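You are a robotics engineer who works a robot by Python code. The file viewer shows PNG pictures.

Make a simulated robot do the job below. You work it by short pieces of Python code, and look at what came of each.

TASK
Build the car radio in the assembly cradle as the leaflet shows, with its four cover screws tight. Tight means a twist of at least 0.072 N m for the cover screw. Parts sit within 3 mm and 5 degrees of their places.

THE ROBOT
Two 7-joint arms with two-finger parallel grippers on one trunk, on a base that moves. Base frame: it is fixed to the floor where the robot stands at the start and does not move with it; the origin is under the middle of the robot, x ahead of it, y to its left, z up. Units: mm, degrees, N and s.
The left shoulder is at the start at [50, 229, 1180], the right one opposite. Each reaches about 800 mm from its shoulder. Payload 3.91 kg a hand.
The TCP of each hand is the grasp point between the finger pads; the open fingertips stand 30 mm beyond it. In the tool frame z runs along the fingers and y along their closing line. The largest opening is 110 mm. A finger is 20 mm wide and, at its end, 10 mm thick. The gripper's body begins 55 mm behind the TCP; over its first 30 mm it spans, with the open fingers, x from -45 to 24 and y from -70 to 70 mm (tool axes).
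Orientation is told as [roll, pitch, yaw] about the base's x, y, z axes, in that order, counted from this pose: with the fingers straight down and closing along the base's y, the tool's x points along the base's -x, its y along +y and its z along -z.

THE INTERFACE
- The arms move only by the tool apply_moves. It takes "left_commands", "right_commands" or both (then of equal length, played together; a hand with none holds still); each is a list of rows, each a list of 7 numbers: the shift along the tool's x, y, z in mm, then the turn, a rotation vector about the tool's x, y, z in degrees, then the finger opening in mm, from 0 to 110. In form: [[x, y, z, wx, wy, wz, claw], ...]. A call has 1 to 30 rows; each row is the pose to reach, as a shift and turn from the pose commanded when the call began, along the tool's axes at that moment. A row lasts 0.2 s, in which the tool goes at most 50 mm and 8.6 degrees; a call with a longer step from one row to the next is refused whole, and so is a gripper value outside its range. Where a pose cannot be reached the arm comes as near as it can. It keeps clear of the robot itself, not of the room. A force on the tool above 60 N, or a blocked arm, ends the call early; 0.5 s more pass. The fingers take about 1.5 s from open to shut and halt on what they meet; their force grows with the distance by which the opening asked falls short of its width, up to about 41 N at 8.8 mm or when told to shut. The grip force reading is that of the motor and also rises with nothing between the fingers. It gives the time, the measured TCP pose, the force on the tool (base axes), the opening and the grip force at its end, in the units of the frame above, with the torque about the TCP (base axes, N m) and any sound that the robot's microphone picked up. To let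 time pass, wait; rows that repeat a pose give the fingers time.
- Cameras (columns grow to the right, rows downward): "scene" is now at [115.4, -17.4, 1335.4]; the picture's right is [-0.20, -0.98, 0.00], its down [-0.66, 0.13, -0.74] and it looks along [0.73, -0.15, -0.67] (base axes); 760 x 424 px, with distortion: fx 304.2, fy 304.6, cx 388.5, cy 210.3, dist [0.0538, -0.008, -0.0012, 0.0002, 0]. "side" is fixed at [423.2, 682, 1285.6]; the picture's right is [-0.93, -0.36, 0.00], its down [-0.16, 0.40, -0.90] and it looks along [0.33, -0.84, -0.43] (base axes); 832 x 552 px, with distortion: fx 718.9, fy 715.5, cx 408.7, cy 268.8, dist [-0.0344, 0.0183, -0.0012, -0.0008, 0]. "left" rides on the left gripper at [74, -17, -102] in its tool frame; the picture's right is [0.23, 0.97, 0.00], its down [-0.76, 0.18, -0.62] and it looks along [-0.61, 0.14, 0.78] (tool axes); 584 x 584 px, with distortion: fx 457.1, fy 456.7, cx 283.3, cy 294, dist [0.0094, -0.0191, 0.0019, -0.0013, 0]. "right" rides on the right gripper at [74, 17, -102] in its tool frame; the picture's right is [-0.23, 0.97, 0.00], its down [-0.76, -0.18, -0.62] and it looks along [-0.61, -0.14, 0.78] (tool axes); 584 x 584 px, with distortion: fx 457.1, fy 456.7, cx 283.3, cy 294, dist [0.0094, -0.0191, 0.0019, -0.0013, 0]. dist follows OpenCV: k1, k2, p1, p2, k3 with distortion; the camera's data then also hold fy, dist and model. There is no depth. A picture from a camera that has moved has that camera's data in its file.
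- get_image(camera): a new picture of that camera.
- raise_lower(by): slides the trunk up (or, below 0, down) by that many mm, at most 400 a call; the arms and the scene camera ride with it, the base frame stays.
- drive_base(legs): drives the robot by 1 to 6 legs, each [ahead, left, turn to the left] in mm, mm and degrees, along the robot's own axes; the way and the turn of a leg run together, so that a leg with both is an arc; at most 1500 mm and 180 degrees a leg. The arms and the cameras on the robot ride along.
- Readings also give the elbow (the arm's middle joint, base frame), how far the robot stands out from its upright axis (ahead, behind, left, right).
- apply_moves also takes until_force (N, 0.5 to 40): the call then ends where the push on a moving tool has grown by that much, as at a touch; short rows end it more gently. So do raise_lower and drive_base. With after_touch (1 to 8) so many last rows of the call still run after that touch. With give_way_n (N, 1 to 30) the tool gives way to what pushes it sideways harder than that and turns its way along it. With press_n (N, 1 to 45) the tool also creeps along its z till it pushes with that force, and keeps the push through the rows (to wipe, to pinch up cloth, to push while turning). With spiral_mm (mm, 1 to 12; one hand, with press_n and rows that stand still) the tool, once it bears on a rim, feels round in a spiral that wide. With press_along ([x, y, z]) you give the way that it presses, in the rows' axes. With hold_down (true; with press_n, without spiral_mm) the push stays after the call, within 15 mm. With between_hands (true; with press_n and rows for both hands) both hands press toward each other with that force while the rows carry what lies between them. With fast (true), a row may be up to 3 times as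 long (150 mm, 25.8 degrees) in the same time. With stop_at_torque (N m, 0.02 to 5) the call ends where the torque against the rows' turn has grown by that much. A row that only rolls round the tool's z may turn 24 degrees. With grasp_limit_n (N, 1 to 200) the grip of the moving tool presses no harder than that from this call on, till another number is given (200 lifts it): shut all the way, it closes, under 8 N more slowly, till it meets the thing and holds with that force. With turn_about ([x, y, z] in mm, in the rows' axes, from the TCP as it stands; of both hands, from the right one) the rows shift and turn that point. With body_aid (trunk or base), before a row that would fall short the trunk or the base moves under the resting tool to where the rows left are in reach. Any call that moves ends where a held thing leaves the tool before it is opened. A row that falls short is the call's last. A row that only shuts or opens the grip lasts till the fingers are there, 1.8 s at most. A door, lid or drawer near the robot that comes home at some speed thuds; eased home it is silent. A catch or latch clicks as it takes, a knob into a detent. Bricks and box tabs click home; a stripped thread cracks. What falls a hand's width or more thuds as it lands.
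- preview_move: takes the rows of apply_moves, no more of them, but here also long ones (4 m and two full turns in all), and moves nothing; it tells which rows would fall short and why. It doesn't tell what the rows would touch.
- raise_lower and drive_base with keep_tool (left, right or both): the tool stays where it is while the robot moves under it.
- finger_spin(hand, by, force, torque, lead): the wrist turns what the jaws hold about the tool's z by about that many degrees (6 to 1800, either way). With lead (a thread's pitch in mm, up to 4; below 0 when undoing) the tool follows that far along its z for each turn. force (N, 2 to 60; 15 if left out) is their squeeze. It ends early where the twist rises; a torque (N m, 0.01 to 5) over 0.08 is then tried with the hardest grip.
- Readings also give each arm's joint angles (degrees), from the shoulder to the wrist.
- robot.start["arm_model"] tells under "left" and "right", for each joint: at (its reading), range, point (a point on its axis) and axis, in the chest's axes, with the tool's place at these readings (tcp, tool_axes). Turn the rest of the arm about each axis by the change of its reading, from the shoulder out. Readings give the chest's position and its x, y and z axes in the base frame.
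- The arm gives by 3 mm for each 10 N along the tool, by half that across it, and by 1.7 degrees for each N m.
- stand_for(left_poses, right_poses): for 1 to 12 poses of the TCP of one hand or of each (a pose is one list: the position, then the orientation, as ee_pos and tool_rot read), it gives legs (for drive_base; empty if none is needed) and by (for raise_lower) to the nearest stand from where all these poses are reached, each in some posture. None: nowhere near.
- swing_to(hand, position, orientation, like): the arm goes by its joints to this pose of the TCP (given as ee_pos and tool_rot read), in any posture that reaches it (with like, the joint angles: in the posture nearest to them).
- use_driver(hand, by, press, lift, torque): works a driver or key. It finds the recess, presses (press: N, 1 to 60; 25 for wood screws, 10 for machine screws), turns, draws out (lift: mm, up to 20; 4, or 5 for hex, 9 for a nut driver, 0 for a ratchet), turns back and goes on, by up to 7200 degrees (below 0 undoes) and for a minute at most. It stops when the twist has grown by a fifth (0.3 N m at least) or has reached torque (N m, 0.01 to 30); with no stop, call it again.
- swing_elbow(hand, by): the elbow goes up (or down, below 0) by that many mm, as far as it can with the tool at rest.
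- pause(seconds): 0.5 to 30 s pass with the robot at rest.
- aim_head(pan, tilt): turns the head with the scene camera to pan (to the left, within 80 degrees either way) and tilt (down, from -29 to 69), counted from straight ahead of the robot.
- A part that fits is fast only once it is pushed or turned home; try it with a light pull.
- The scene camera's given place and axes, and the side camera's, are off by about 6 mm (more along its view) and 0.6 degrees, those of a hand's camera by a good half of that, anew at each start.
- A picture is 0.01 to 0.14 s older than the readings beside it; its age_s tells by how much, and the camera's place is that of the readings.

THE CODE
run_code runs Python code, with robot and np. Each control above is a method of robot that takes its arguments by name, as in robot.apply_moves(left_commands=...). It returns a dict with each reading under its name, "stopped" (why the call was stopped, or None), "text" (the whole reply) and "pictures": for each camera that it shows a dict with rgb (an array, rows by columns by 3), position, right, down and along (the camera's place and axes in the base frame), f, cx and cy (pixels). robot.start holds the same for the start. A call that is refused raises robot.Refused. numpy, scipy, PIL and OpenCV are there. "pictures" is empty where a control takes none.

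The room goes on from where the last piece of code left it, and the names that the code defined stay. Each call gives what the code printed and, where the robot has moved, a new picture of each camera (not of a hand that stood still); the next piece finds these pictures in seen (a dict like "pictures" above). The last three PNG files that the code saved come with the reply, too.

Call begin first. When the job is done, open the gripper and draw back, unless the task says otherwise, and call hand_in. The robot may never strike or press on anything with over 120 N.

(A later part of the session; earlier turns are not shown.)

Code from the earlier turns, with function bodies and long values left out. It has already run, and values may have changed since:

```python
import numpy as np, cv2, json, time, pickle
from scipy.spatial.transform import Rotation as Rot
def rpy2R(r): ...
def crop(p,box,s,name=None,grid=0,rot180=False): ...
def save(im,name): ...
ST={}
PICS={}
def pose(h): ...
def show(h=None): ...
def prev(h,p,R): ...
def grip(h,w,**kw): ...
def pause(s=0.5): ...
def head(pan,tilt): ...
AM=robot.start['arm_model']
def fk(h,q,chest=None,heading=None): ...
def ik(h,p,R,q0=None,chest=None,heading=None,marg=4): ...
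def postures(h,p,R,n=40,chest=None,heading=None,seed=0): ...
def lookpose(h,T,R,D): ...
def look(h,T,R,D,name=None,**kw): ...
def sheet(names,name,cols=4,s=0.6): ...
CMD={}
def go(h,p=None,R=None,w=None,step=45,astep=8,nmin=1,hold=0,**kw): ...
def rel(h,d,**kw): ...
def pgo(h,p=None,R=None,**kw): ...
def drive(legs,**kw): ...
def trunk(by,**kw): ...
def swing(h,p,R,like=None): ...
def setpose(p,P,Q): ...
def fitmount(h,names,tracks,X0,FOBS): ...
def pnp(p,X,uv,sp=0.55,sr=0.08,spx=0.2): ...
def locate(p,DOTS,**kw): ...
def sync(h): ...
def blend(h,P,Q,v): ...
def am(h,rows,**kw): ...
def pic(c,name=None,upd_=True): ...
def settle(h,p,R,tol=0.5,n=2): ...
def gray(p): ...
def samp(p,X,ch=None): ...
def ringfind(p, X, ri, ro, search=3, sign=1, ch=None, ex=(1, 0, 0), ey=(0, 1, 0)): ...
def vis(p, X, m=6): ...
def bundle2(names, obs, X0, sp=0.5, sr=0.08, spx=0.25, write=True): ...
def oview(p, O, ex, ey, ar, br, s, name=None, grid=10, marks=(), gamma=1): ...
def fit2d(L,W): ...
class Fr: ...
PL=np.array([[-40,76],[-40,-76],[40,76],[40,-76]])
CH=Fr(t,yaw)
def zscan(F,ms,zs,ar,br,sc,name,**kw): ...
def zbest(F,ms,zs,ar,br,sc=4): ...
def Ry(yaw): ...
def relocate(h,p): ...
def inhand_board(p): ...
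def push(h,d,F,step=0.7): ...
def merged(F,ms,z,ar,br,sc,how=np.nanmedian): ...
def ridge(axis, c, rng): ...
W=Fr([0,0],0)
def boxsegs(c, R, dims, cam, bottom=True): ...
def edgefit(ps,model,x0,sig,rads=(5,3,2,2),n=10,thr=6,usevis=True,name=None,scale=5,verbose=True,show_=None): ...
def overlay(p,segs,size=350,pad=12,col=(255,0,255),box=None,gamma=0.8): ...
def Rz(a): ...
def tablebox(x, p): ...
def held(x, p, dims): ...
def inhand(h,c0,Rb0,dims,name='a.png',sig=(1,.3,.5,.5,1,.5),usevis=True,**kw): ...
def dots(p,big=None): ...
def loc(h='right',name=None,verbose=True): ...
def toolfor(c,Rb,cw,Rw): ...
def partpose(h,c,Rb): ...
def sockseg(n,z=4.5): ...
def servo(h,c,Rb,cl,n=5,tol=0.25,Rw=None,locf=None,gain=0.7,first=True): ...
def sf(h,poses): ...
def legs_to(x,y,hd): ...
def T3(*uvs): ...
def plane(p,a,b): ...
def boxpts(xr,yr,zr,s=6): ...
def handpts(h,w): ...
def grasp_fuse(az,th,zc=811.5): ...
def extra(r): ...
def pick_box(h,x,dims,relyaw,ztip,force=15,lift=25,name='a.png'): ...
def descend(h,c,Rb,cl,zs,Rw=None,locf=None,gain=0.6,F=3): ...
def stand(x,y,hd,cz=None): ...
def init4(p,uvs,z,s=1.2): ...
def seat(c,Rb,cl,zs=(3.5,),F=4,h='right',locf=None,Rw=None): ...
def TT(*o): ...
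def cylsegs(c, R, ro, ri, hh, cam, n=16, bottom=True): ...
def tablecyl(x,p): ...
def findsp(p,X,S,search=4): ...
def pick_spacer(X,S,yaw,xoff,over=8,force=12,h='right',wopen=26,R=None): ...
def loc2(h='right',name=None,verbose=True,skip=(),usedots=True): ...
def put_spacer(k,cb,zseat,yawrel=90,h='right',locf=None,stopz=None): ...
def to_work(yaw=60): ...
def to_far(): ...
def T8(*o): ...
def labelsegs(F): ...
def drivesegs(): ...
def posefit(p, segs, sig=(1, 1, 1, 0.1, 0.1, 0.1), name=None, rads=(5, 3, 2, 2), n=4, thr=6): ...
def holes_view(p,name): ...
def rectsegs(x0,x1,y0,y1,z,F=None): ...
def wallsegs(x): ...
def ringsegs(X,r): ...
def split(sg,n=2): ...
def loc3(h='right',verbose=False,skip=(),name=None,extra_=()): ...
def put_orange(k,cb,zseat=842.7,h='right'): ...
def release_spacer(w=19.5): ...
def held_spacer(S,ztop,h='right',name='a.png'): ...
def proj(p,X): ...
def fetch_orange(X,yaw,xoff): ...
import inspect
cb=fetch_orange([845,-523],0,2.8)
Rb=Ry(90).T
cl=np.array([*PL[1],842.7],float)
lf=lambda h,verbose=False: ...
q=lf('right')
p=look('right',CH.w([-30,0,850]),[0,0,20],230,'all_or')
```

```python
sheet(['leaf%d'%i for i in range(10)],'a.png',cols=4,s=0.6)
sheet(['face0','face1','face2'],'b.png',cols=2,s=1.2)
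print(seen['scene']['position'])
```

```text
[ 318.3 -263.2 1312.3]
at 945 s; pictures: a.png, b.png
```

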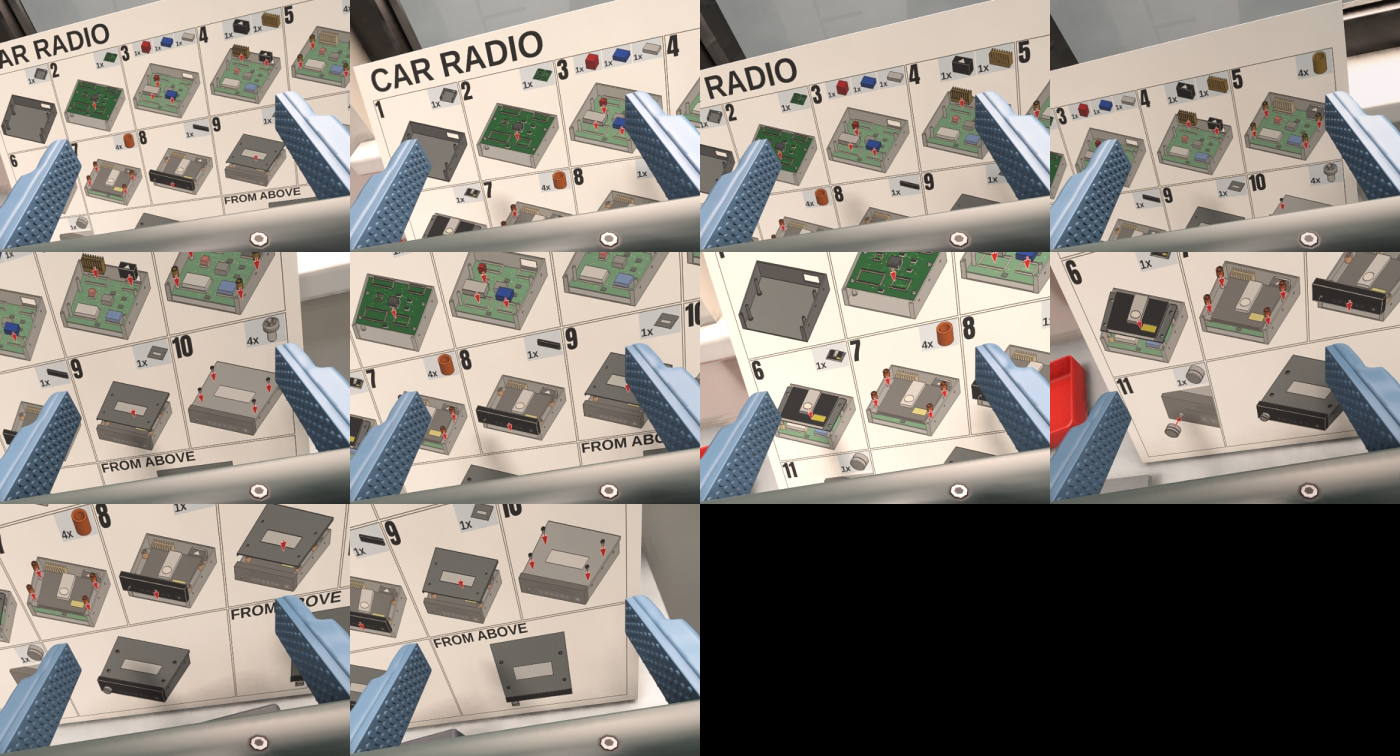

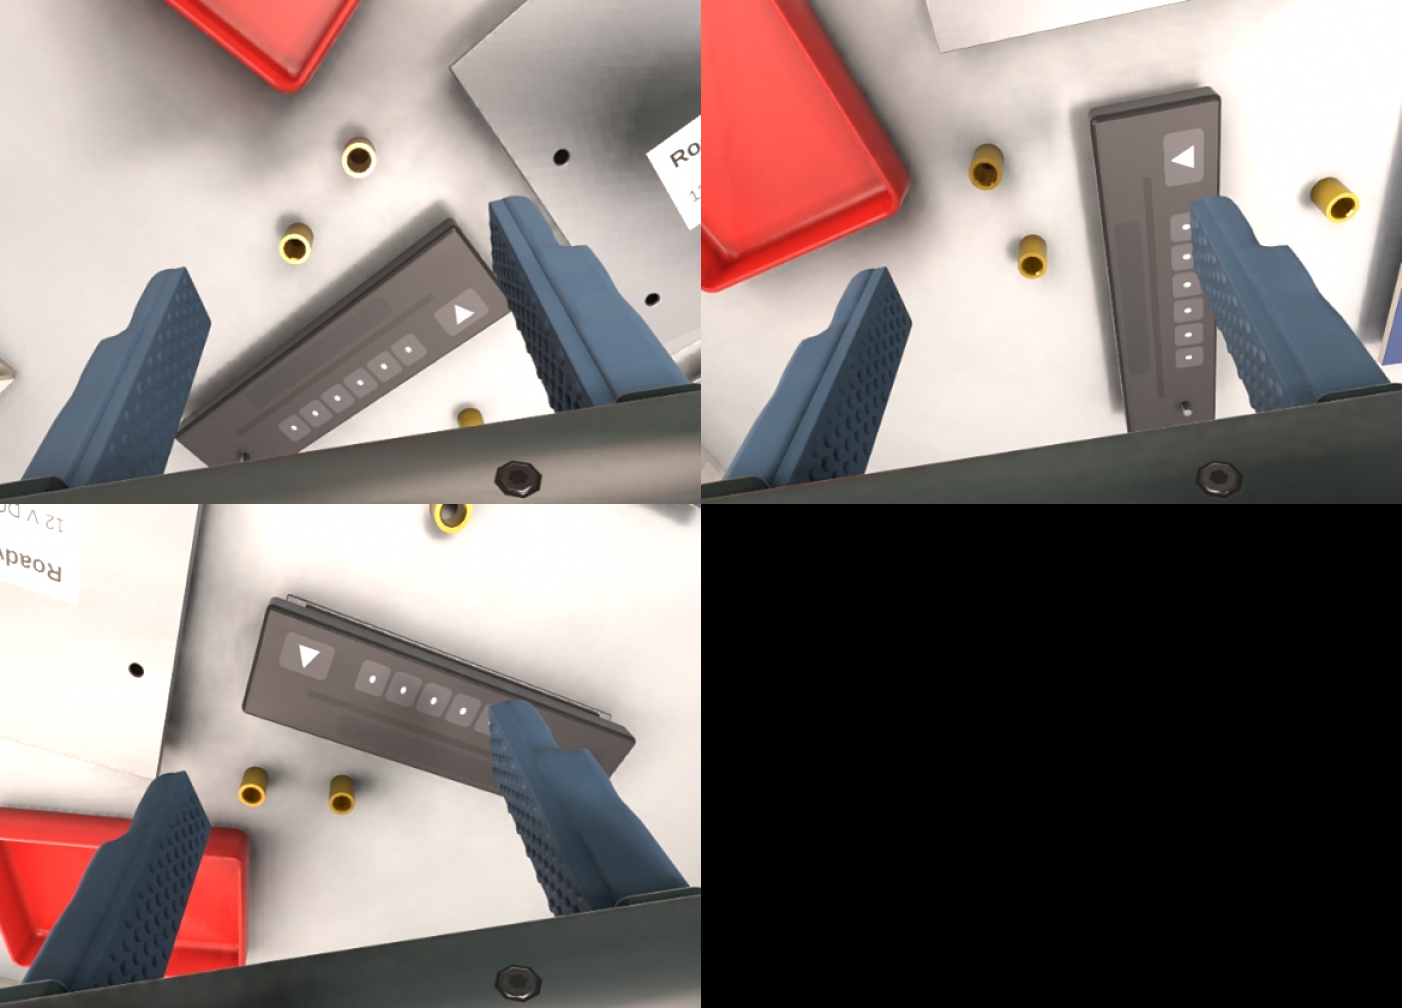

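```python
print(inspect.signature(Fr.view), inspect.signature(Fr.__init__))
print(zbest(W,['face0','face1','face2'],np.arange(816,830,1.0),(925,970),(90,190),3))
zscan(W,['face0','face1','face2'],[824],(900,1000),(60,285),4,'a.png')
save(crop(PICS['face2'],(180,50,560,270),3.5),'b.png')
save(crop(seen['side'],(30,325,220,455),6),'c.png')
```

```text
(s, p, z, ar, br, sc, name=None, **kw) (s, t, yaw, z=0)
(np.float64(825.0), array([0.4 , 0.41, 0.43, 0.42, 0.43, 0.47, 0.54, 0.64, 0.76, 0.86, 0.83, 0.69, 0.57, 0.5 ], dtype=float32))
at 945 s; pictures: b.png, c.png
```

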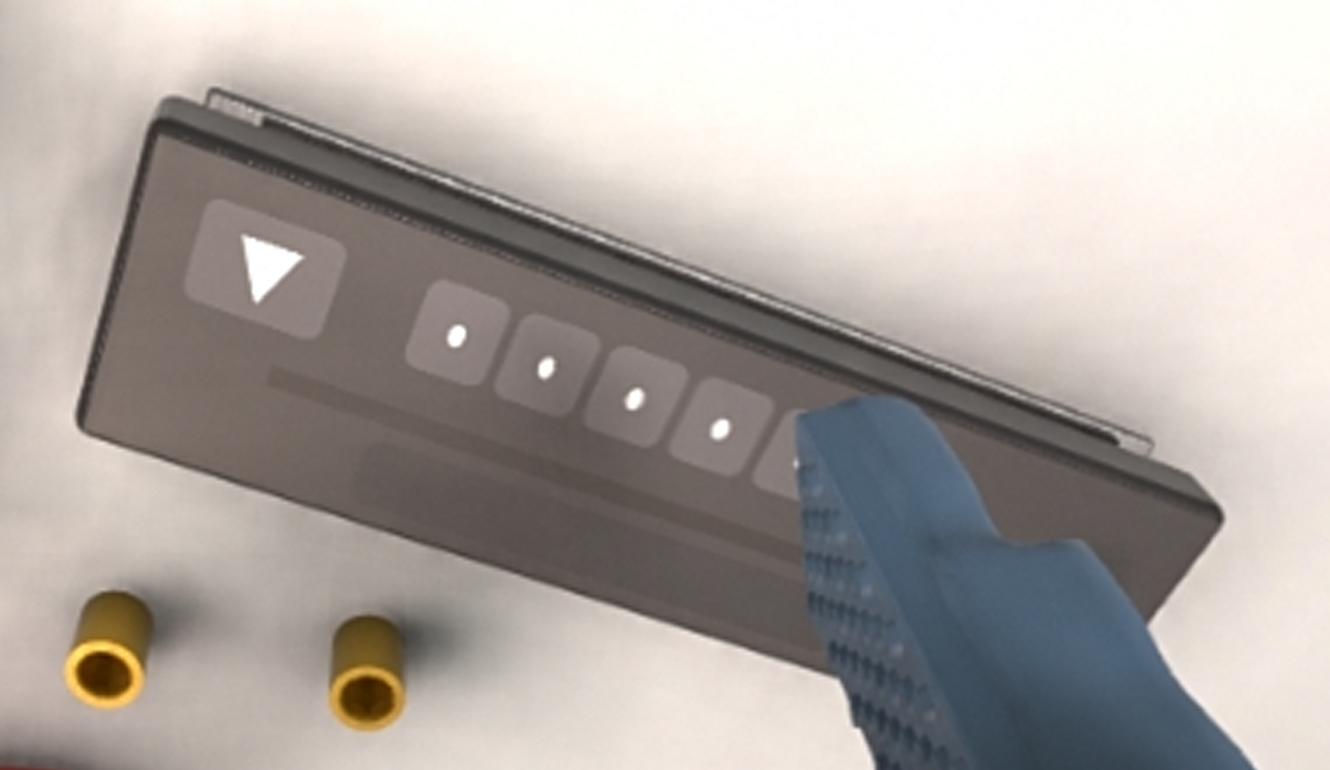

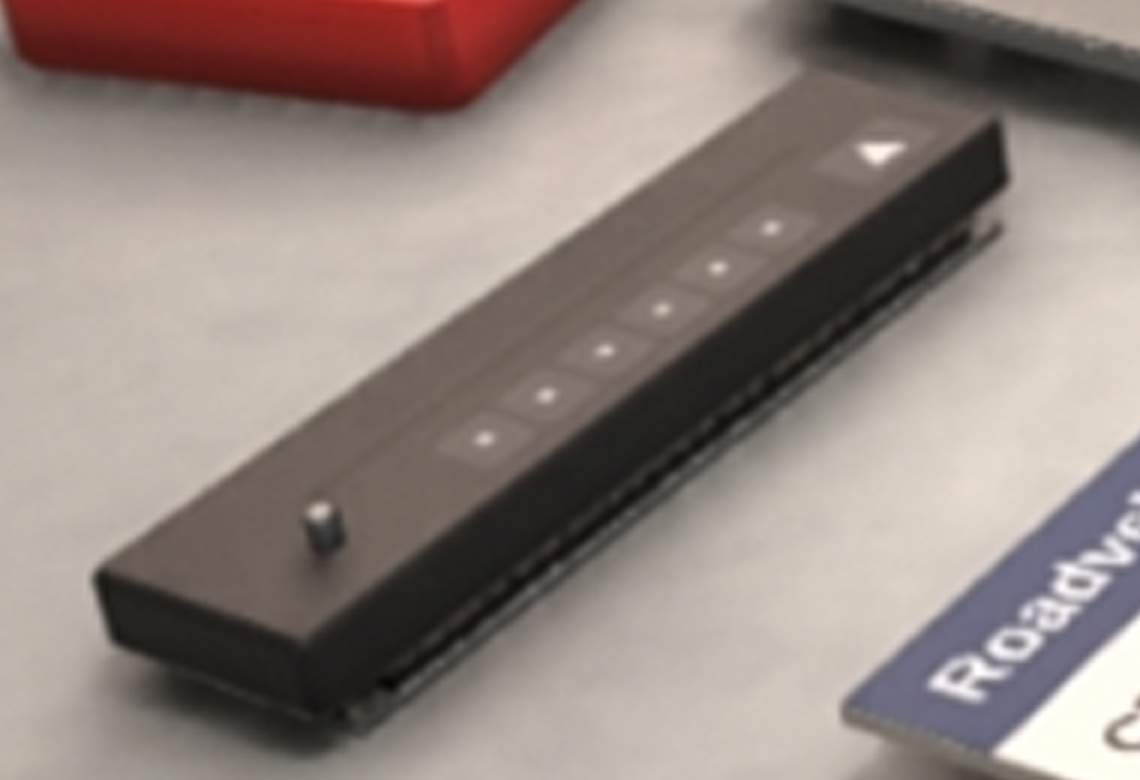

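```python
V=[W.view(PICS[m],825.3,(900,1000),(60,285),4) for m in ['face0','face1','face2']]
print([v.shape for v in V])
save(np.vstack(V),'a.png')
```

```text
[(400, 900, 3), (400, 900, 3), (400, 900, 3)]
at 945 s; pictures: a.png
```

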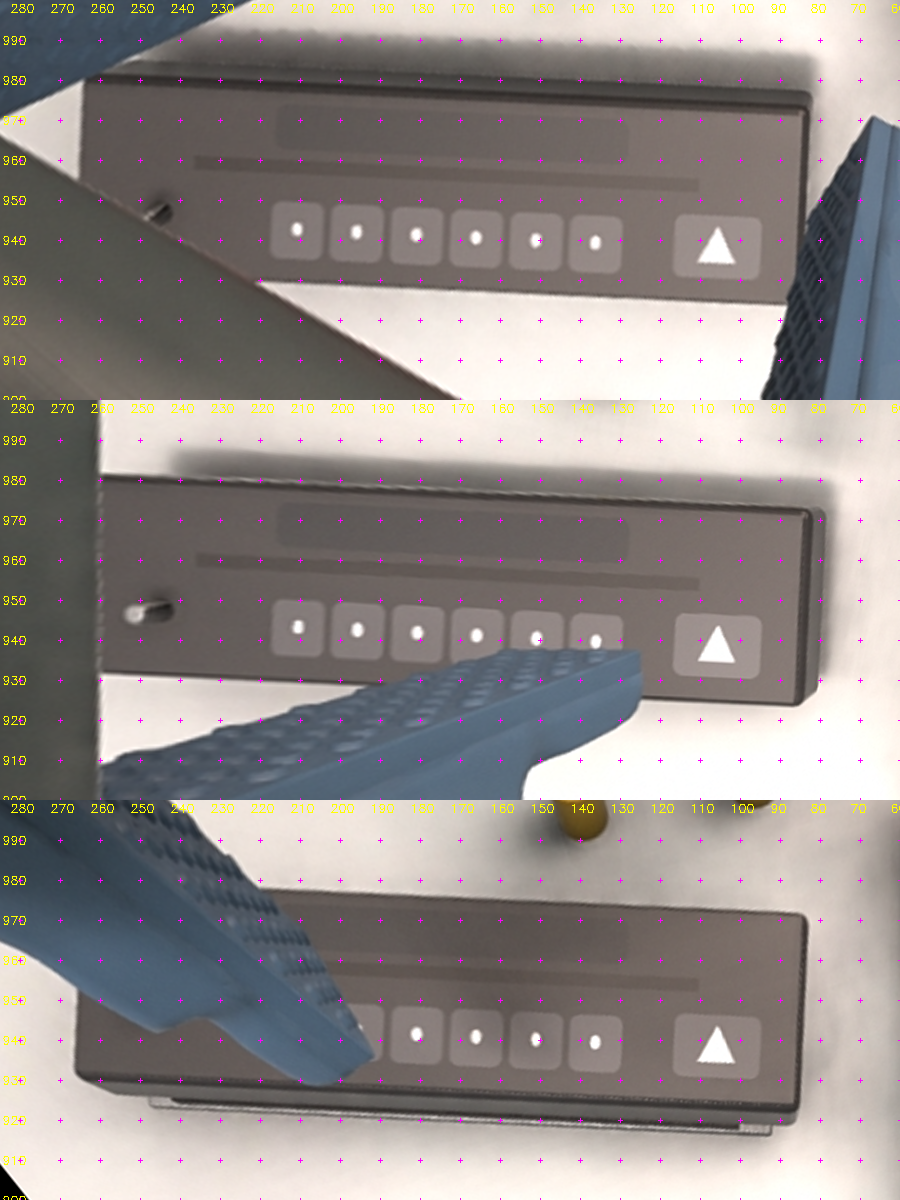

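```python
show('left'); print(ST['chest position'],ST['robot x, y, heading'])
print(np.array(AM['left']['range']),np.array(AM['right']['range']))
PF=Fr(np.array([952.2,174.8]),-2.6)
print(PF.w([0,30,825.3]))
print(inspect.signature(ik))
def chest_for(x,y,hd,cz):
    b=np.array(ST['robot x, y, heading']); c=np.array(ST['chest position'],float); d=Rz(-b[2])@np.r_[c[:2]-b[:2],0]
    return np.r_[np.array([x,y])+(Rz(hd)@d)[:2],cz]
for st in [(215,0,0,1130),(215,-60,10,1130),(200,-115,22,1150),(215,-20,-15,1130)]:
    ch=chest_for(*st)
    for yaw in (-92.6,87.4):
        ps=postures('left',PF.w([0,30,838]),Ry(yaw),n=16,chest=ch,heading=st[2])
        print(st,yaw,len(ps),[(m,q.tolist()) for m,q,e in ps[:3]])
```

```text
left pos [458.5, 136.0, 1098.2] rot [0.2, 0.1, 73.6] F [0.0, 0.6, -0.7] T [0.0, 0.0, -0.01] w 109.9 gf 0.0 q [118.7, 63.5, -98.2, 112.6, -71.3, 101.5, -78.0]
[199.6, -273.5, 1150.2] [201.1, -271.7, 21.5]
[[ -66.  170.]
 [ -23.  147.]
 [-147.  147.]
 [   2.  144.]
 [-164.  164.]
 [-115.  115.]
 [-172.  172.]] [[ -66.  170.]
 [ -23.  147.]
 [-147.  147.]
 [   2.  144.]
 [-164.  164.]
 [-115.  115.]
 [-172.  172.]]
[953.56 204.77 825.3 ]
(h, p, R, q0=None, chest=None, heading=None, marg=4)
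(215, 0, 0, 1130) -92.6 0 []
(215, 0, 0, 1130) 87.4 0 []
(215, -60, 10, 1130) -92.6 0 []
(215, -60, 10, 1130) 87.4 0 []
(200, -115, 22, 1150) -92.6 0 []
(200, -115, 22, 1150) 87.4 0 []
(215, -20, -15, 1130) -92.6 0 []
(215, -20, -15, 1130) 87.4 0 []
at 945 s; pictures: none, as the robot has not moved
```

```python
for st in [(215,60,-40,1120),(215,60,-55,1120),(215,20,-40,1100),(215,120,-50,1100)]:
    ch=chest_for(*st)
    for yaw in (-92.6,87.4):
        ps=postures('left',PF.w([0,30,838]),Ry(yaw),n=16,chest=ch,heading=st[2])
        print(st,yaw,len(ps),[(m,q.tolist()) for m,q,e in ps[:3]])
print(ST['text'] if 'text' in ST else ST.keys())
```

```text
(215, 60, -40, 1120) -92.6 9 [(38, [89.0, 15.0, 109.0, 53.0, 80.0, 74.0, 60.0]), (37, [86.0, 14.0, 104.0, 53.0, -95.0, -77.0, -120.0]), (29, [77.0, 13.0, 89.0, 53.0, -78.0, -86.0, -120.0])]
(215, 60, -40, 1120) 87.4 11 [(40, [84.0, 65.0, -101.0, 53.0, -82.0, 75.0, -65.0]), (38, [87.0, 15.0, 106.0, 53.0, -97.0, -76.0, 60.0]), (36, [75.0, 66.0, -86.0, 53.0, -89.0, 79.0, -65.0])]
(215, 60, -55, 1120) -92.6 14 [(43, [41.0, 92.0, -62.0, 65.0, 100.0, -72.0, -65.0]), (40, [87.0, 29.0, 106.0, 65.0, 86.0, 75.0, 48.0]), (39, [89.0, 30.0, 108.0, 65.0, -97.0, -74.0, -132.0])]
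(215, 60, -55, 1120) 87.4 13 [(49, [-12.0, 96.0, -18.0, 65.0, 110.0, -66.0, 113.0]), (44, [35.0, 92.0, -56.0, 65.0, -79.0, 71.0, -65.0]), (38, [90.0, 91.0, -109.0, 65.0, -82.0, 73.0, -65.0])]
(215, 20, -40, 1100) -92.6 11 [(38, [90.0, 19.0, 106.0, 54.0, -100.0, -77.0, -124.0]), (37, [89.0, 18.0, 105.0, 54.0, 82.0, 78.0, 56.0]), (36, [88.0, 18.0, 103.0, 54.0, -96.0, -79.0, -124.0])]
(215, 20, -40, 1100) 87.4 13 [(37, [86.0, 70.0, -100.0, 54.0, -83.0, 78.0, -69.0]), (29, [97.0, 21.0, 118.0, 54.0, -114.0, -70.0, 58.0]), (29, [81.0, 17.0, 91.0, 54.0, -82.0, -86.0, 56.0])]
(215, 120, -50, 1100) -92.6 12 [(40, [92.0, 17.0, 107.0, 64.0, -100.0, -75.0, -122.0]), (39, [91.0, 17.0, 106.0, 64.0, -98.0, -76.0, -122.0]), (35, [87.0, 16.0, 100.0, 64.0, 89.0, 80.0, 57.0])]
(215, 120, -50, 1100) 87.4 14 [(37, [86.0, 78.0, -100.0, 64.0, -85.0, 78.0, -57.0]), (32, [62.0, 78.0, -68.0, 64.0, -93.0, 83.0, -57.0]), (32, [84.0, 16.0, 97.0, 64.0, 93.0, 83.0, -123.0])]
clock: 945.4
left_ee_pos: [458.5, 136.0, 1098.2]
left_tool_rot: [0.2, 0.1, 73.6]
left_ft_force: [0.0, 0.6, -0.7]
left_mean force: [-0.34, -0.04, 0.25]
left_wrist_torque: [0.0, 0.0, -0.01]
left_width: 109.9
left_gripper_force: 0.0
left_joint angles: [118.7, 63.5, -98.2, 112.6, -71.3, 101.5, -78.0]
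left_elbow: [193.3, 259.6, 1223.9]
right_ee_pos: [556.1, -253.0, 977.5]
right_tool_rot: [0.0, 0.1, 20.1]
right_ft_force: [0.5, -0.6, 0.2]
right_mean force: [0.42, 0.21, -0.43]
right_wrist_torque: [0.0, -0.01, -0.01]
right_width: 59.4
right_gripper_force: 0.0
right_joint angles: [80.2, 38.1, -76.1, 126.2, 88.5, -100.9, 88.5]
right_elbow: [632.5, -536.7, 1111.3]
trunk travel left (down, up): [-368.0, 135.0]
robot x, y, heading: [201.1, -271.7, 21.5]
stands out: [453.0, 295.0, 562.0, 469.0]
chest position: [199.6, -273.5, 1150.2]
chest axes: [[0.9296, 0.3687, 0.0], [-0.3687, 0.9296, 0.0], [0.0, 0.0, 1.0]]
head pan, tilt: [-22.0, 38.1]
stops so far: 1
at 945 s; pictures: none, as the robot has not moved
```

```python
rel('right',[0,0,90])
stand(212,20,-40,1100); head(45,38)
show('left'); show('right')
print(prev('left',PF.w([0,30,930]),Ry(87.4)))
```

```text
base [211.0, 14.2, -40.2] chest [209.9, 13.6, 1099.2]
left pos [692.3, -21.4, 1048.8] rot [0.2, 0.1, 11.8] F [0.0, 0.4, -1.0] T [0.02, 0.0, 0.02] w 109.9 gf 0.1 q [118.5, 63.5, -97.8, 112.5, -71.2, 101.7, -78.0]
right pos [396.6, -290.9, 1018.4] rot [0.0, 0.1, -41.8] F [0.3, 0.1, 0.3] T [-0.03, 0.02, 0.0] w 59.4 gf 0.1 q [98.8, 37.7, -77.3, 122.2, 106.0, -101.4, 88.4]
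every row is in reach
at 955 s; pictures: scene, right, left, side
```

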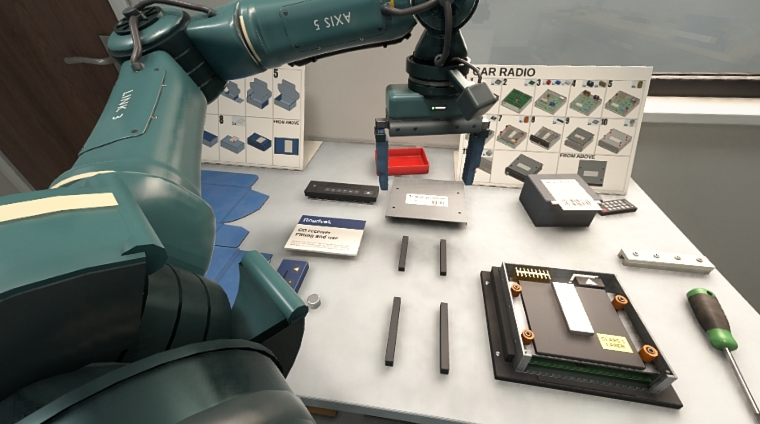

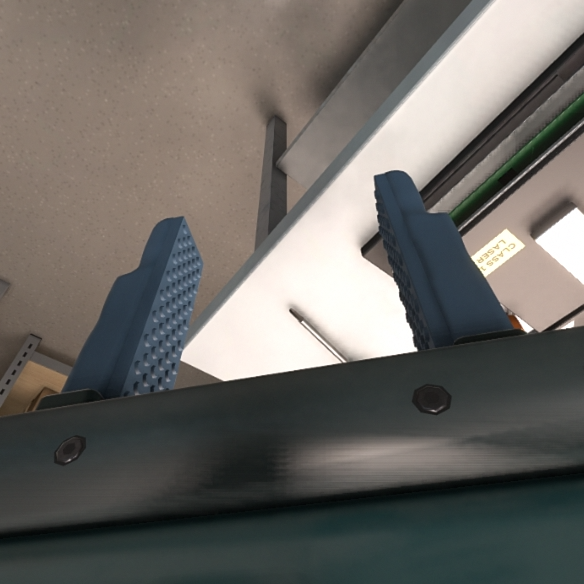

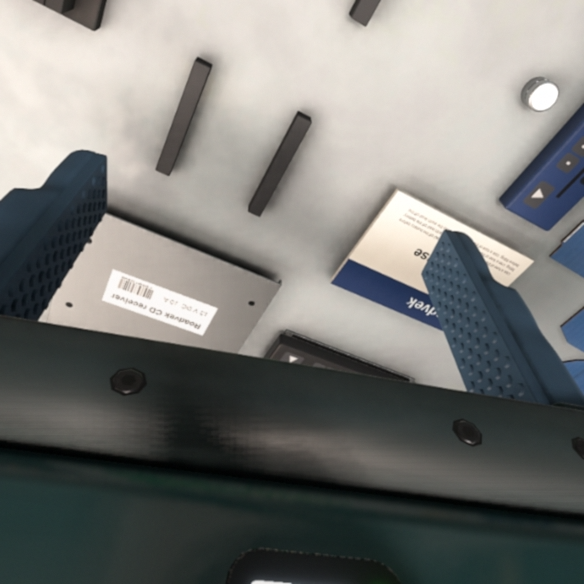

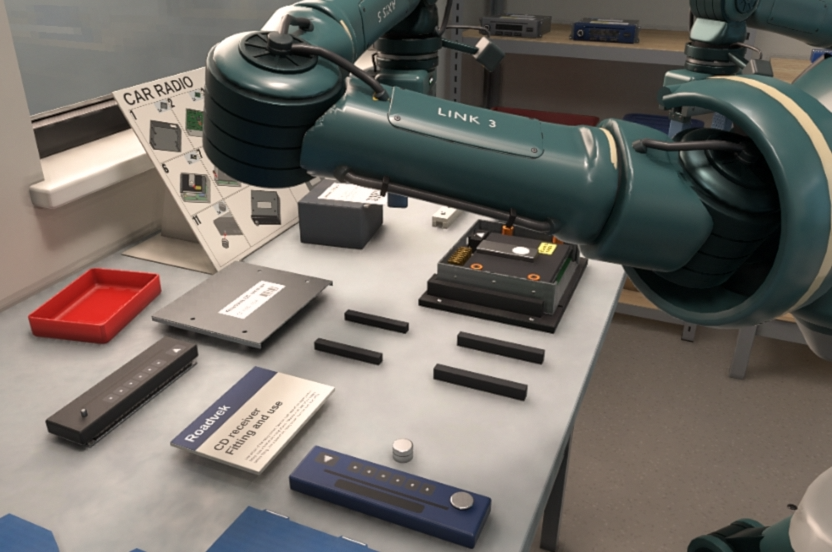

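```python
pgo('left',PF.w([0,25,960]),Ry(87.4),w=75)
pgo('left',PF.w([0,25,880]),Ry(87.4),w=75,step=20,hold=2)
p=pic('left','lp0'); show('left')
sg=rectsegs(-25,25,-91,91,825.3,PF)
save(overlay(p,sg,size=1168,box=(0,0,584,400)),'a.png')
```

```text
left pos [954.9, 197.6, 881.3] rot [0.0, -0.2, 87.1] F [-0.3, -0.6, 0.6] T [0.03, -0.01, 0.0] w 75.1 gf 0.0 q [97.1, 71.0, -107.4, 54.8, -82.1, 82.7, -69.5]
at 959 s; pictures: scene, left, side, a.png
```

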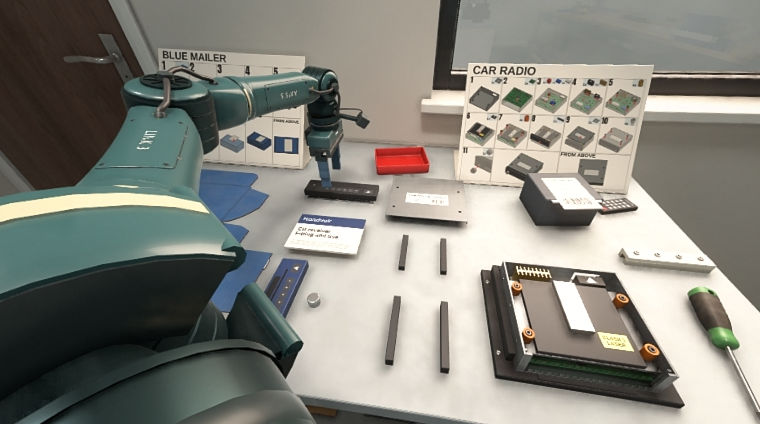

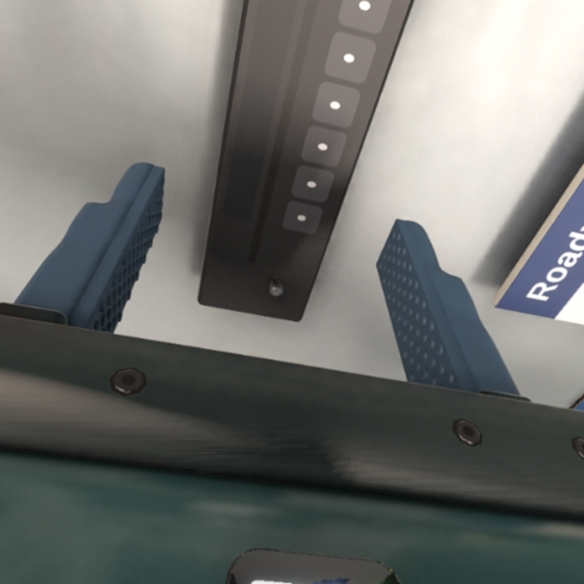

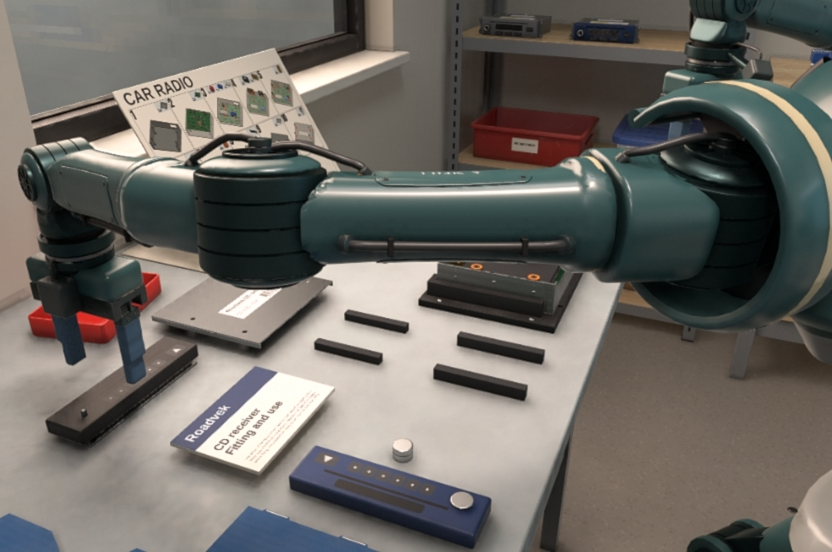

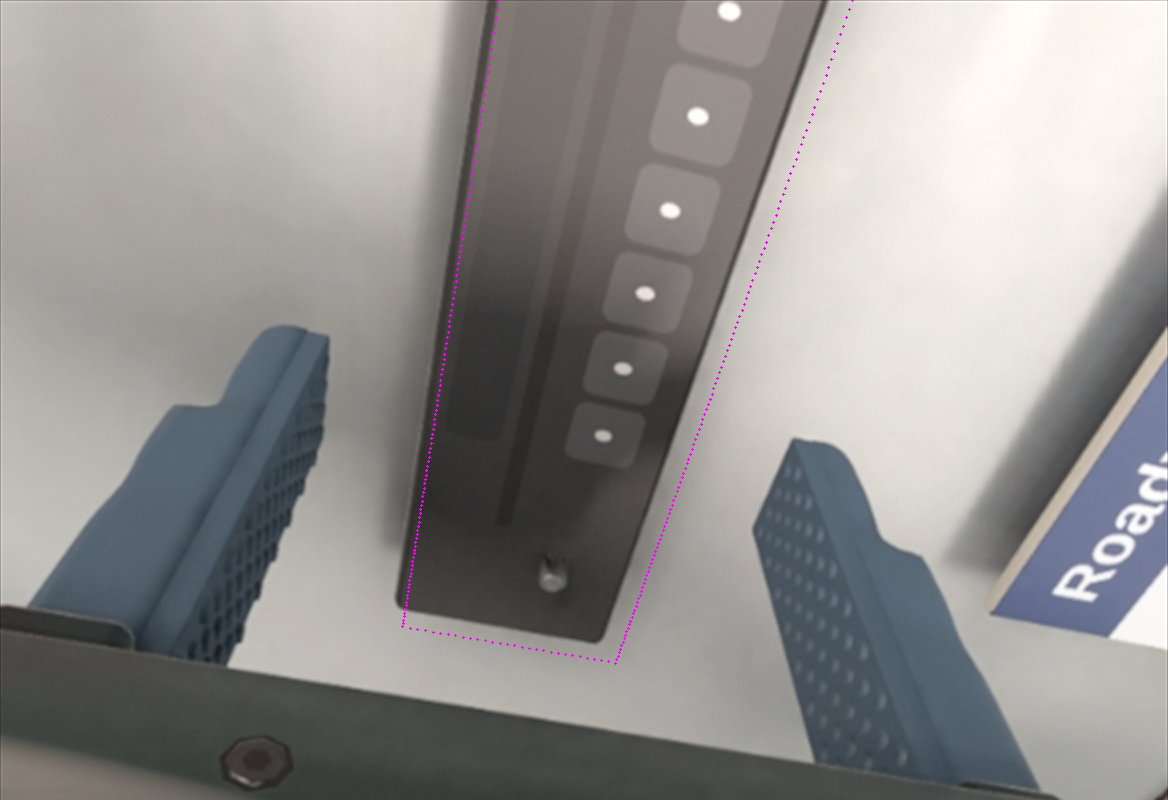

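```python
r=go('left',PF.w([0.5,28,838.5]),Ry(87.4),step=5,hold=1,until_force=4)
show('left')
if not r['stopped']:
    grip('left',0,grasp_limit_n=25); pause(0.5); show('left')
    LPICK=(np.array(ST['left_ee_pos']),rpy2R(ST['left_tool_rot']))
    rel('left',[0,0,15],step=4); rel('left',[0,0,110],step=25); pause(1.0); show('left'); print(ST['left_mean force'])
```

```text
left pos [953.7, 202.5, 838.3] rot [0.0, 0.3, 87.7] F [-0.3, 0.7, -0.7] T [-0.01, 0.02, -0.02] w 75.1 gf 0.1 q [89.1, 70.0, -106.4, 52.6, -79.3, 76.1, -70.7]
left pos [953.7, 202.5, 838.5] rot [0.0, 0.3, 87.7] F [-0.2, -0.1, 0.3] T [-0.01, -0.01, 0.01] w 50.5 gf 24.2 q [89.1, 70.0, -106.4, 52.6, -79.3, 76.1, -70.7]
left pos [953.1, 200.3, 962.3] rot [0.0, 0.3, 87.7] F [0.0, 0.4, -1.1] T [0.02, -0.01, 0.03] w 50.5 gf 24.3 q [104.0, 71.4, -101.0, 54.5, -87.5, 94.3, -69.2]
[0.33, 0.01, -0.88]
at 967 s; pictures: scene, left, side
```

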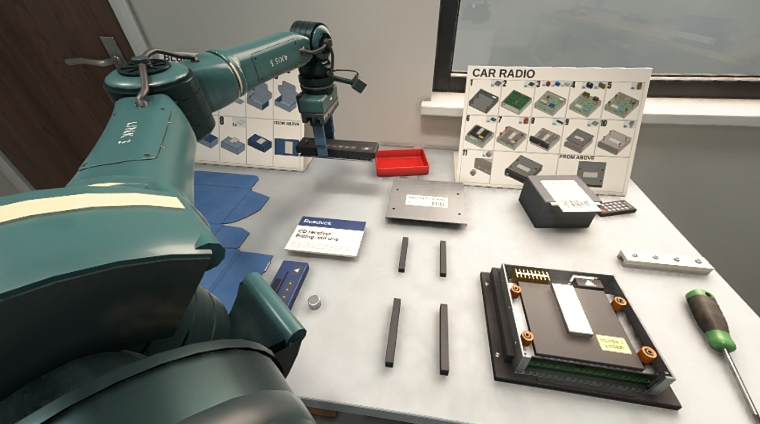

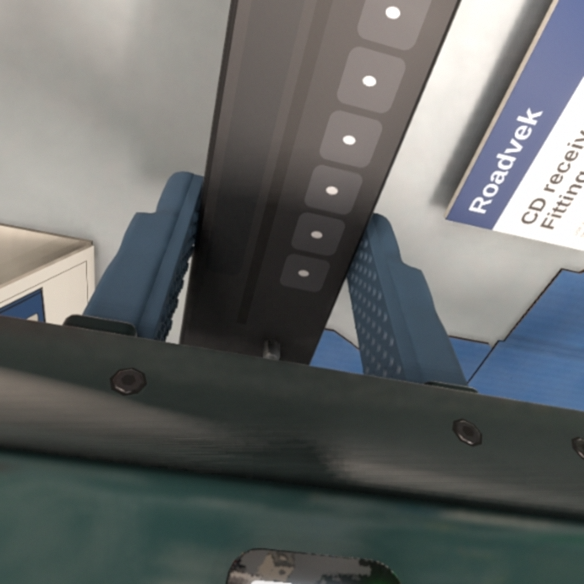

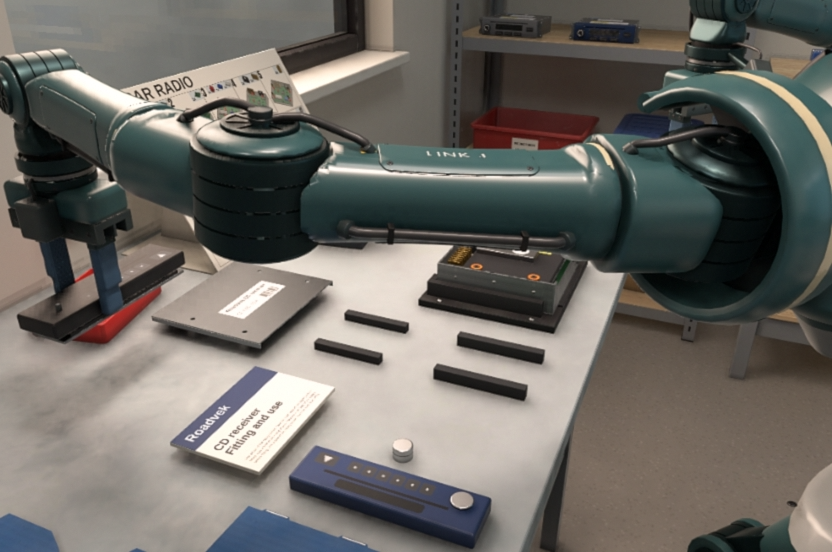

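```python
RbL=np.array([[0,0,1],[-1,0,0],[0,-1,0.]]).T   # columns: part axes in the left tool
cL=np.array([27.7,0,13.2])
pgo('left',[760,-10,1000],Ry(20),step=30)
stand(185,-115,22,1180); head(5,35); show('left'); show('right')
from scipy.spatial.transform import Slerp
def simpath(h,wps,q0=None,n=12,chest=None,heading=None):
    q=np.array(ST[h+'_joint angles']) if q0 is None else np.array(q0); rg=np.array(AM[h]['range']); 
    P0,Q0=wps[0]; worst=0; mm=999
    for P1,Q1 in wps[1:]:
        sl=Slerp([0,1],Rot.from_matrix([Q0,Q1]))
        for t in np.linspace(0,1,n+1)[1:]:
            q,e=ik(h,np.array(P0)+t*(np.array(P1)-P0),sl(t).as_matrix(),q0=q,chest=chest,heading=heading); worst=max(worst,e); mm=min(mm,np.min(np.minimum(q-rg[:,0],rg[:,1]-q)))
        P0,Q0=np.array(P1,float),Q1
    return q.round(),round(worst,1),round(mm),fk(h,q,chest,heading)[2][3].round()
for psi in (-20,-45,-68):
    for c in ([680,40,980],[620,0,1000]):
        P,Q=toolfor(cL,RbL,np.array(c,float),Rz(psi)); print(psi,c,simpath('left',[CMD['left'],(P,Q)]),prev('left',P,Q))
```

```text
base [184.0, -114.8, 23.2] chest [184.7, -113.5, 1181.3]
left pos [452.3, 366.1, 1069.9] rot [-0.2, -0.3, 82.9] F [-1.0, -0.4, -0.6] T [0.03, -0.01, -0.03] w 50.5 gf 24.2 q [105.6, 66.7, -94.7, 104.5, -82.0, 97.7, -81.9]
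right pos [541.2, -85.9, 1090.0] rot [0.0, 0.1, 21.4] F [-0.6, 0.0, 0.8] T [-0.01, -0.03, 0.03] w 59.4 gf 0.1 q [97.4, 37.9, -77.7, 122.9, 104.4, -100.8, 88.5]
Traceback (most recent call last):
  File "code115", line 17, in <module>
    P,Q=toolfor(cL,RbL,np.array(c,float),Rz(psi)); print(psi,c,simpath('left',[CMD['left'],(P,Q)]),prev('left',P,Q))
                                                                               ~~~^^^^^^^^
KeyError: 'left'
at 977 s; pictures: scene, right, left, side
```

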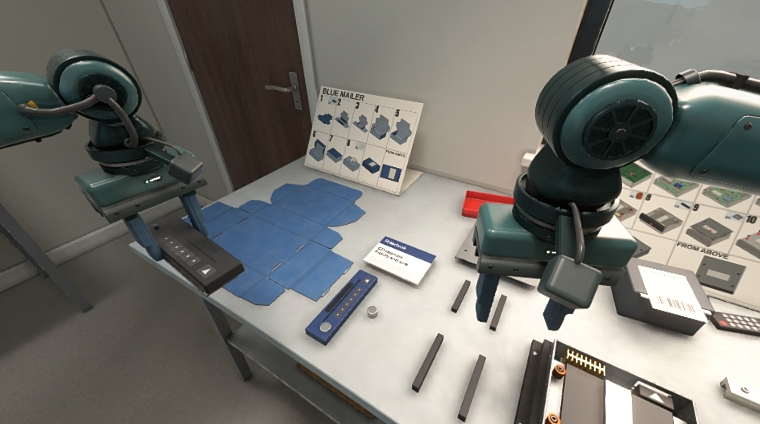

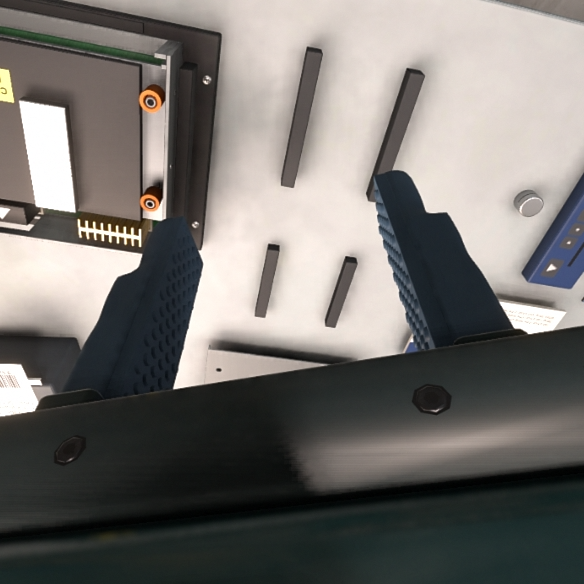

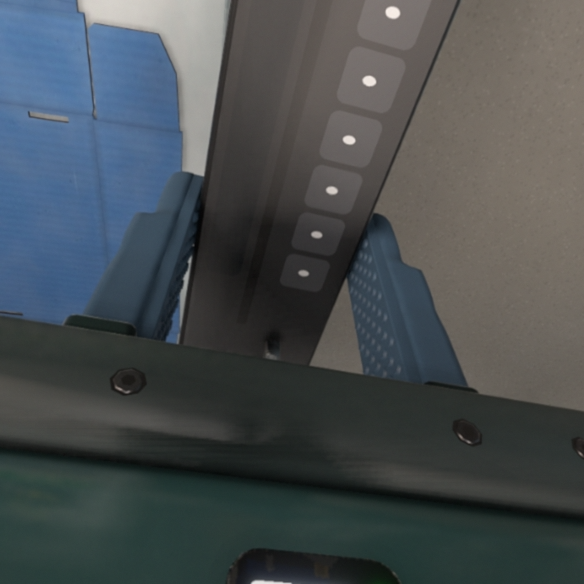

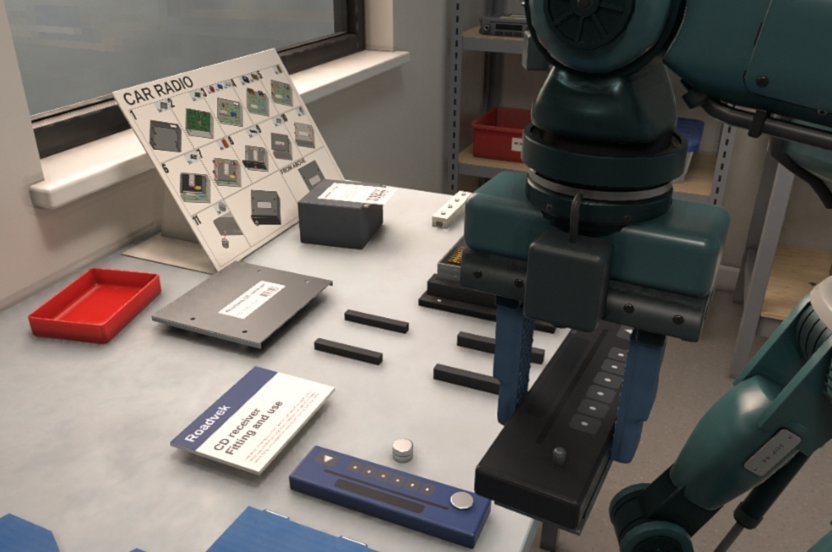

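```python
pgo('right',[640,-330,1060],Ry(40))
for psi in (-20,-45,-68):
    for c in ([680,40,980],[620,0,1000]):
        P,Q=toolfor(cL,RbL,np.array(c,float),Rz(psi)); print(psi,c,simpath('left',[pose('left'),(P,Q)]),prev('left',P,Q))
```

```text
-20 [680, 40, 980] (array([  22.,   17.,  -41.,  103., -160.,   17.,  -82.]), np.float64(0.0), 4, array([225., 238., 908.])) every row is in reach
-20 [620, 0, 1000] (array([   6.,    8.,  -34.,  118., -160.,   28.,  -97.]), np.float64(0.0), 4, array([174., 168., 877.])) every row is in reach
-45 [680, 40, 980] (array([  38.,   24.,  -50.,   87.,  -61.,   26., -165.]), np.float64(0.0), 7, array([270., 293., 960.])) every row is in reach
-45 [620, 0, 1000] (array([  54.,   37.,  -80.,  105., -134.,   -5.,  -76.]), np.float64(0.0), 21, array([ 269.,  358., 1033.])) every row is in reach
-68 [680, 40, 980] (array([  37.,   -4.,  -10.,   64.,  -90.,   80., -168.]), np.float64(3.7), 4, array([336., 173., 946.])) every row is in reach
-68 [620, 0, 1000] (array([  41.,   22.,  -50.,   86.,  -54.,   48., -168.]), np.float64(0.0), 4, array([285., 290., 968.])) every row is in reach
at 980 s; pictures: scene, right, side
```

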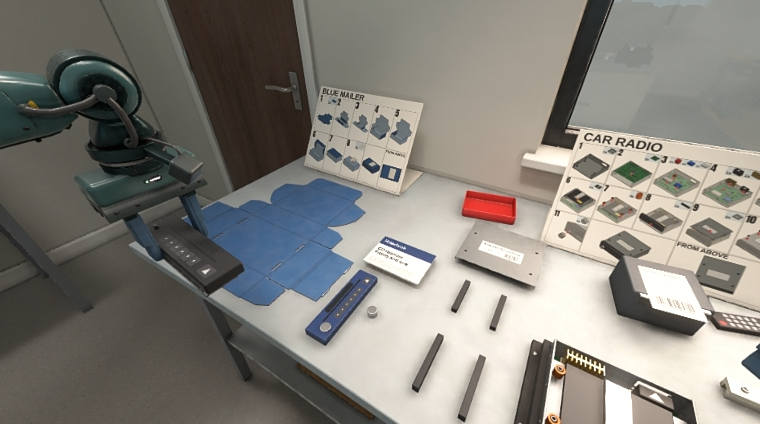

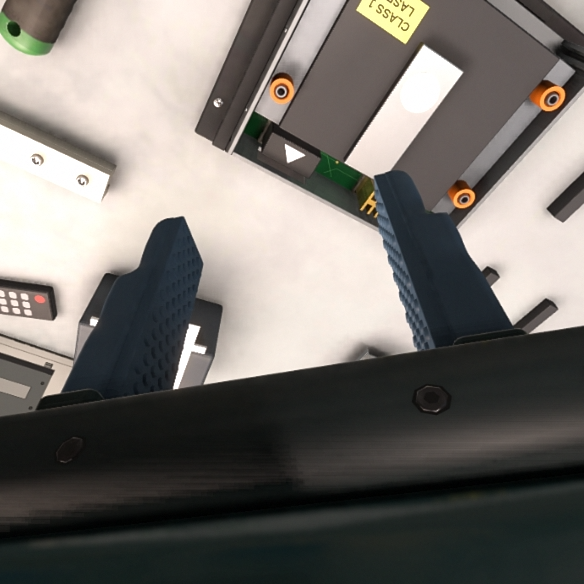

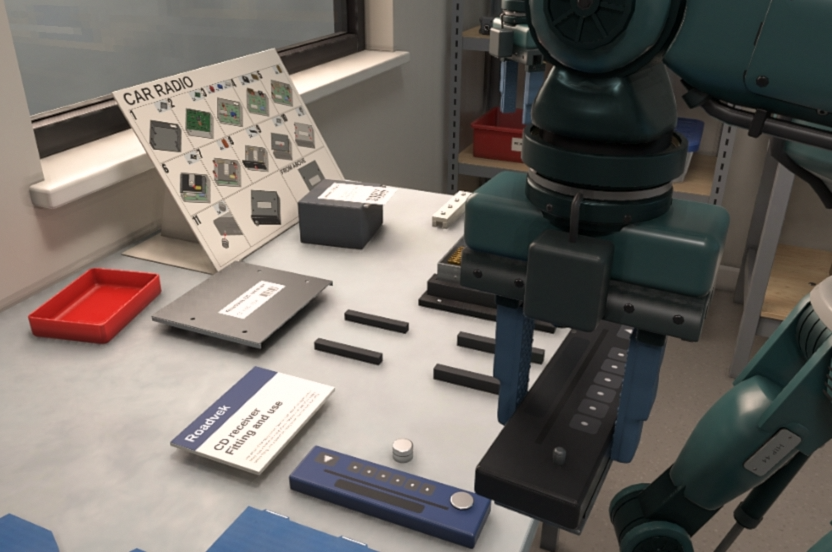

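```python
P,Q=toolfor(cL,RbL,np.array([670,20,960.]),Rz(-20))
pgo('left',P,Q,step=25,astep=6,hold=2); show('left'); print(ST['left_elbow'])
```

```text
left pos [668.3, 53.1, 960.4] rot [-90.2, -0.1, 70.1] F [-0.2, 1.4, -1.9] T [0.06, 0.01, -0.01] w 50.5 gf 23.9 q [17.8, 15.1, -41.7, 102.7, -164.8, 15.4, -81.8]
[213.0, 219.5, 897.2]
at 983 s; pictures: scene, left, side
```

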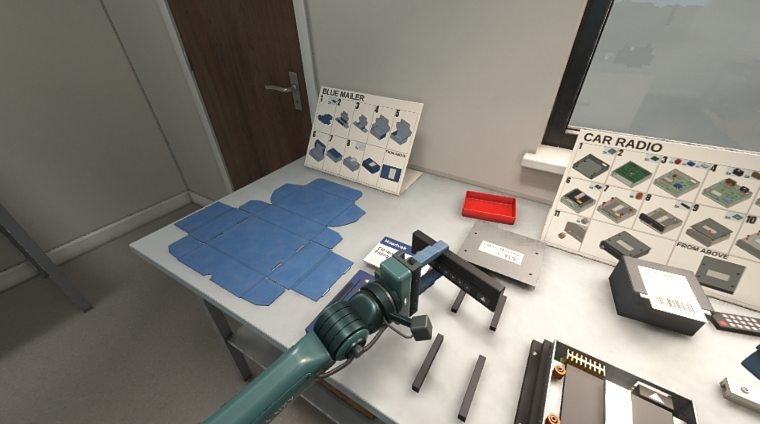

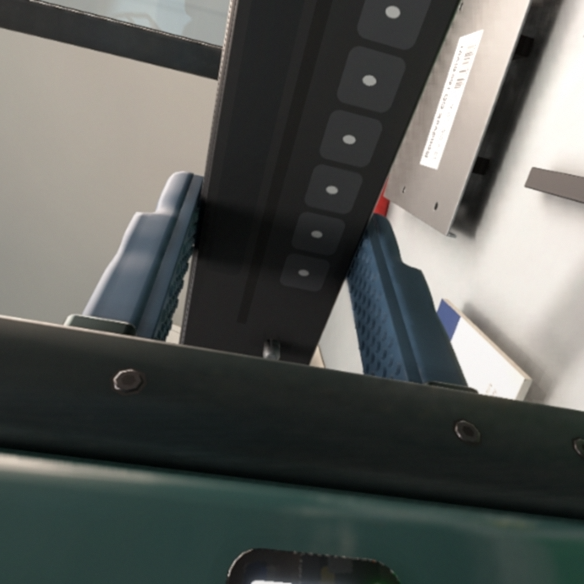

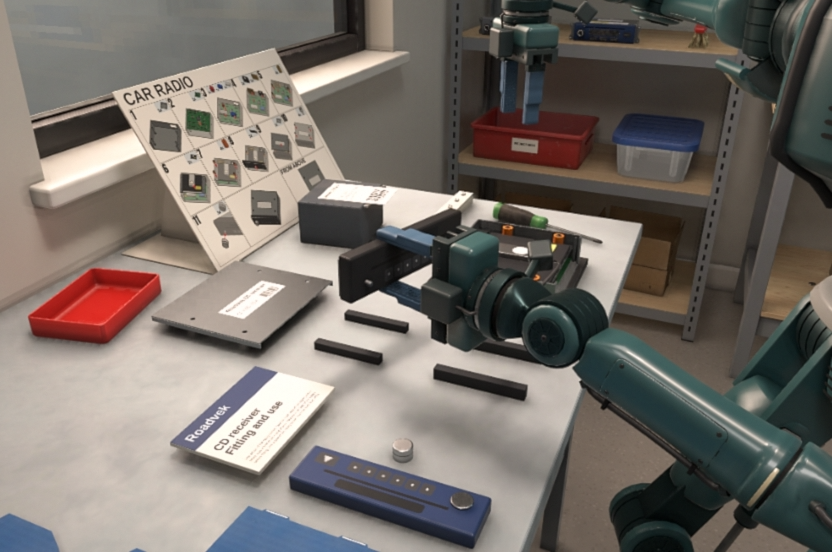

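```python
from scipy.spatial import cKDTree
PN=Fr(np.array([670,20.]),-20)
def allpts(h,w,P,Q): return np.vstack([P+v@Q.T for v in handpts(h,w).values()])
def obstL():
    P,Q=pose('left'); A=allpts('left',50,P,Q); B=boxpts((0,26),(-91,91),(935,985),4); return np.vstack([A,PN.w(B) if B.ndim==2 and False else np.array([PN.w(b) for b in B])])
OB=cKDTree(obstL())
def clr(P,Q,w): return round(OB.query(allpts('right',w,np.array(P,float),Q))[0].min(),1)
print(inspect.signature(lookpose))
views={'pn0':(PN.w([12,-45,1045]),Ry(70)),'pn1':(PN.w([25,-5,1060]),Ry(70)),'pn2':(PN.w([10,-70,1045]),Ry(115)),'pn3':(PN.w([35,-55,1045]),Ry(160))}
Rt=Rot.from_rotvec(PN.R@np.array([0,35.,0]),degrees=True).as_matrix()@Ry(160)
views['pn4']=(PN.w([75,-50,1010]),Rt); views['pn5']=(PN.w([80,30,1020]),Rt)
for k,(P,Q) in views.items(): print(k,clr(P,Q,90),Q[:,2].round(2),prev('right',P,Q))
```

```text
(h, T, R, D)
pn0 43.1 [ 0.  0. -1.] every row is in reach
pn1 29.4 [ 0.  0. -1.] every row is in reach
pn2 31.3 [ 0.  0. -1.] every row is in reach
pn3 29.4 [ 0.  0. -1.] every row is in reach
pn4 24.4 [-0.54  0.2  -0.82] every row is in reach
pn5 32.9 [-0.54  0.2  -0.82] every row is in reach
at 983 s; pictures: scene, side
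```

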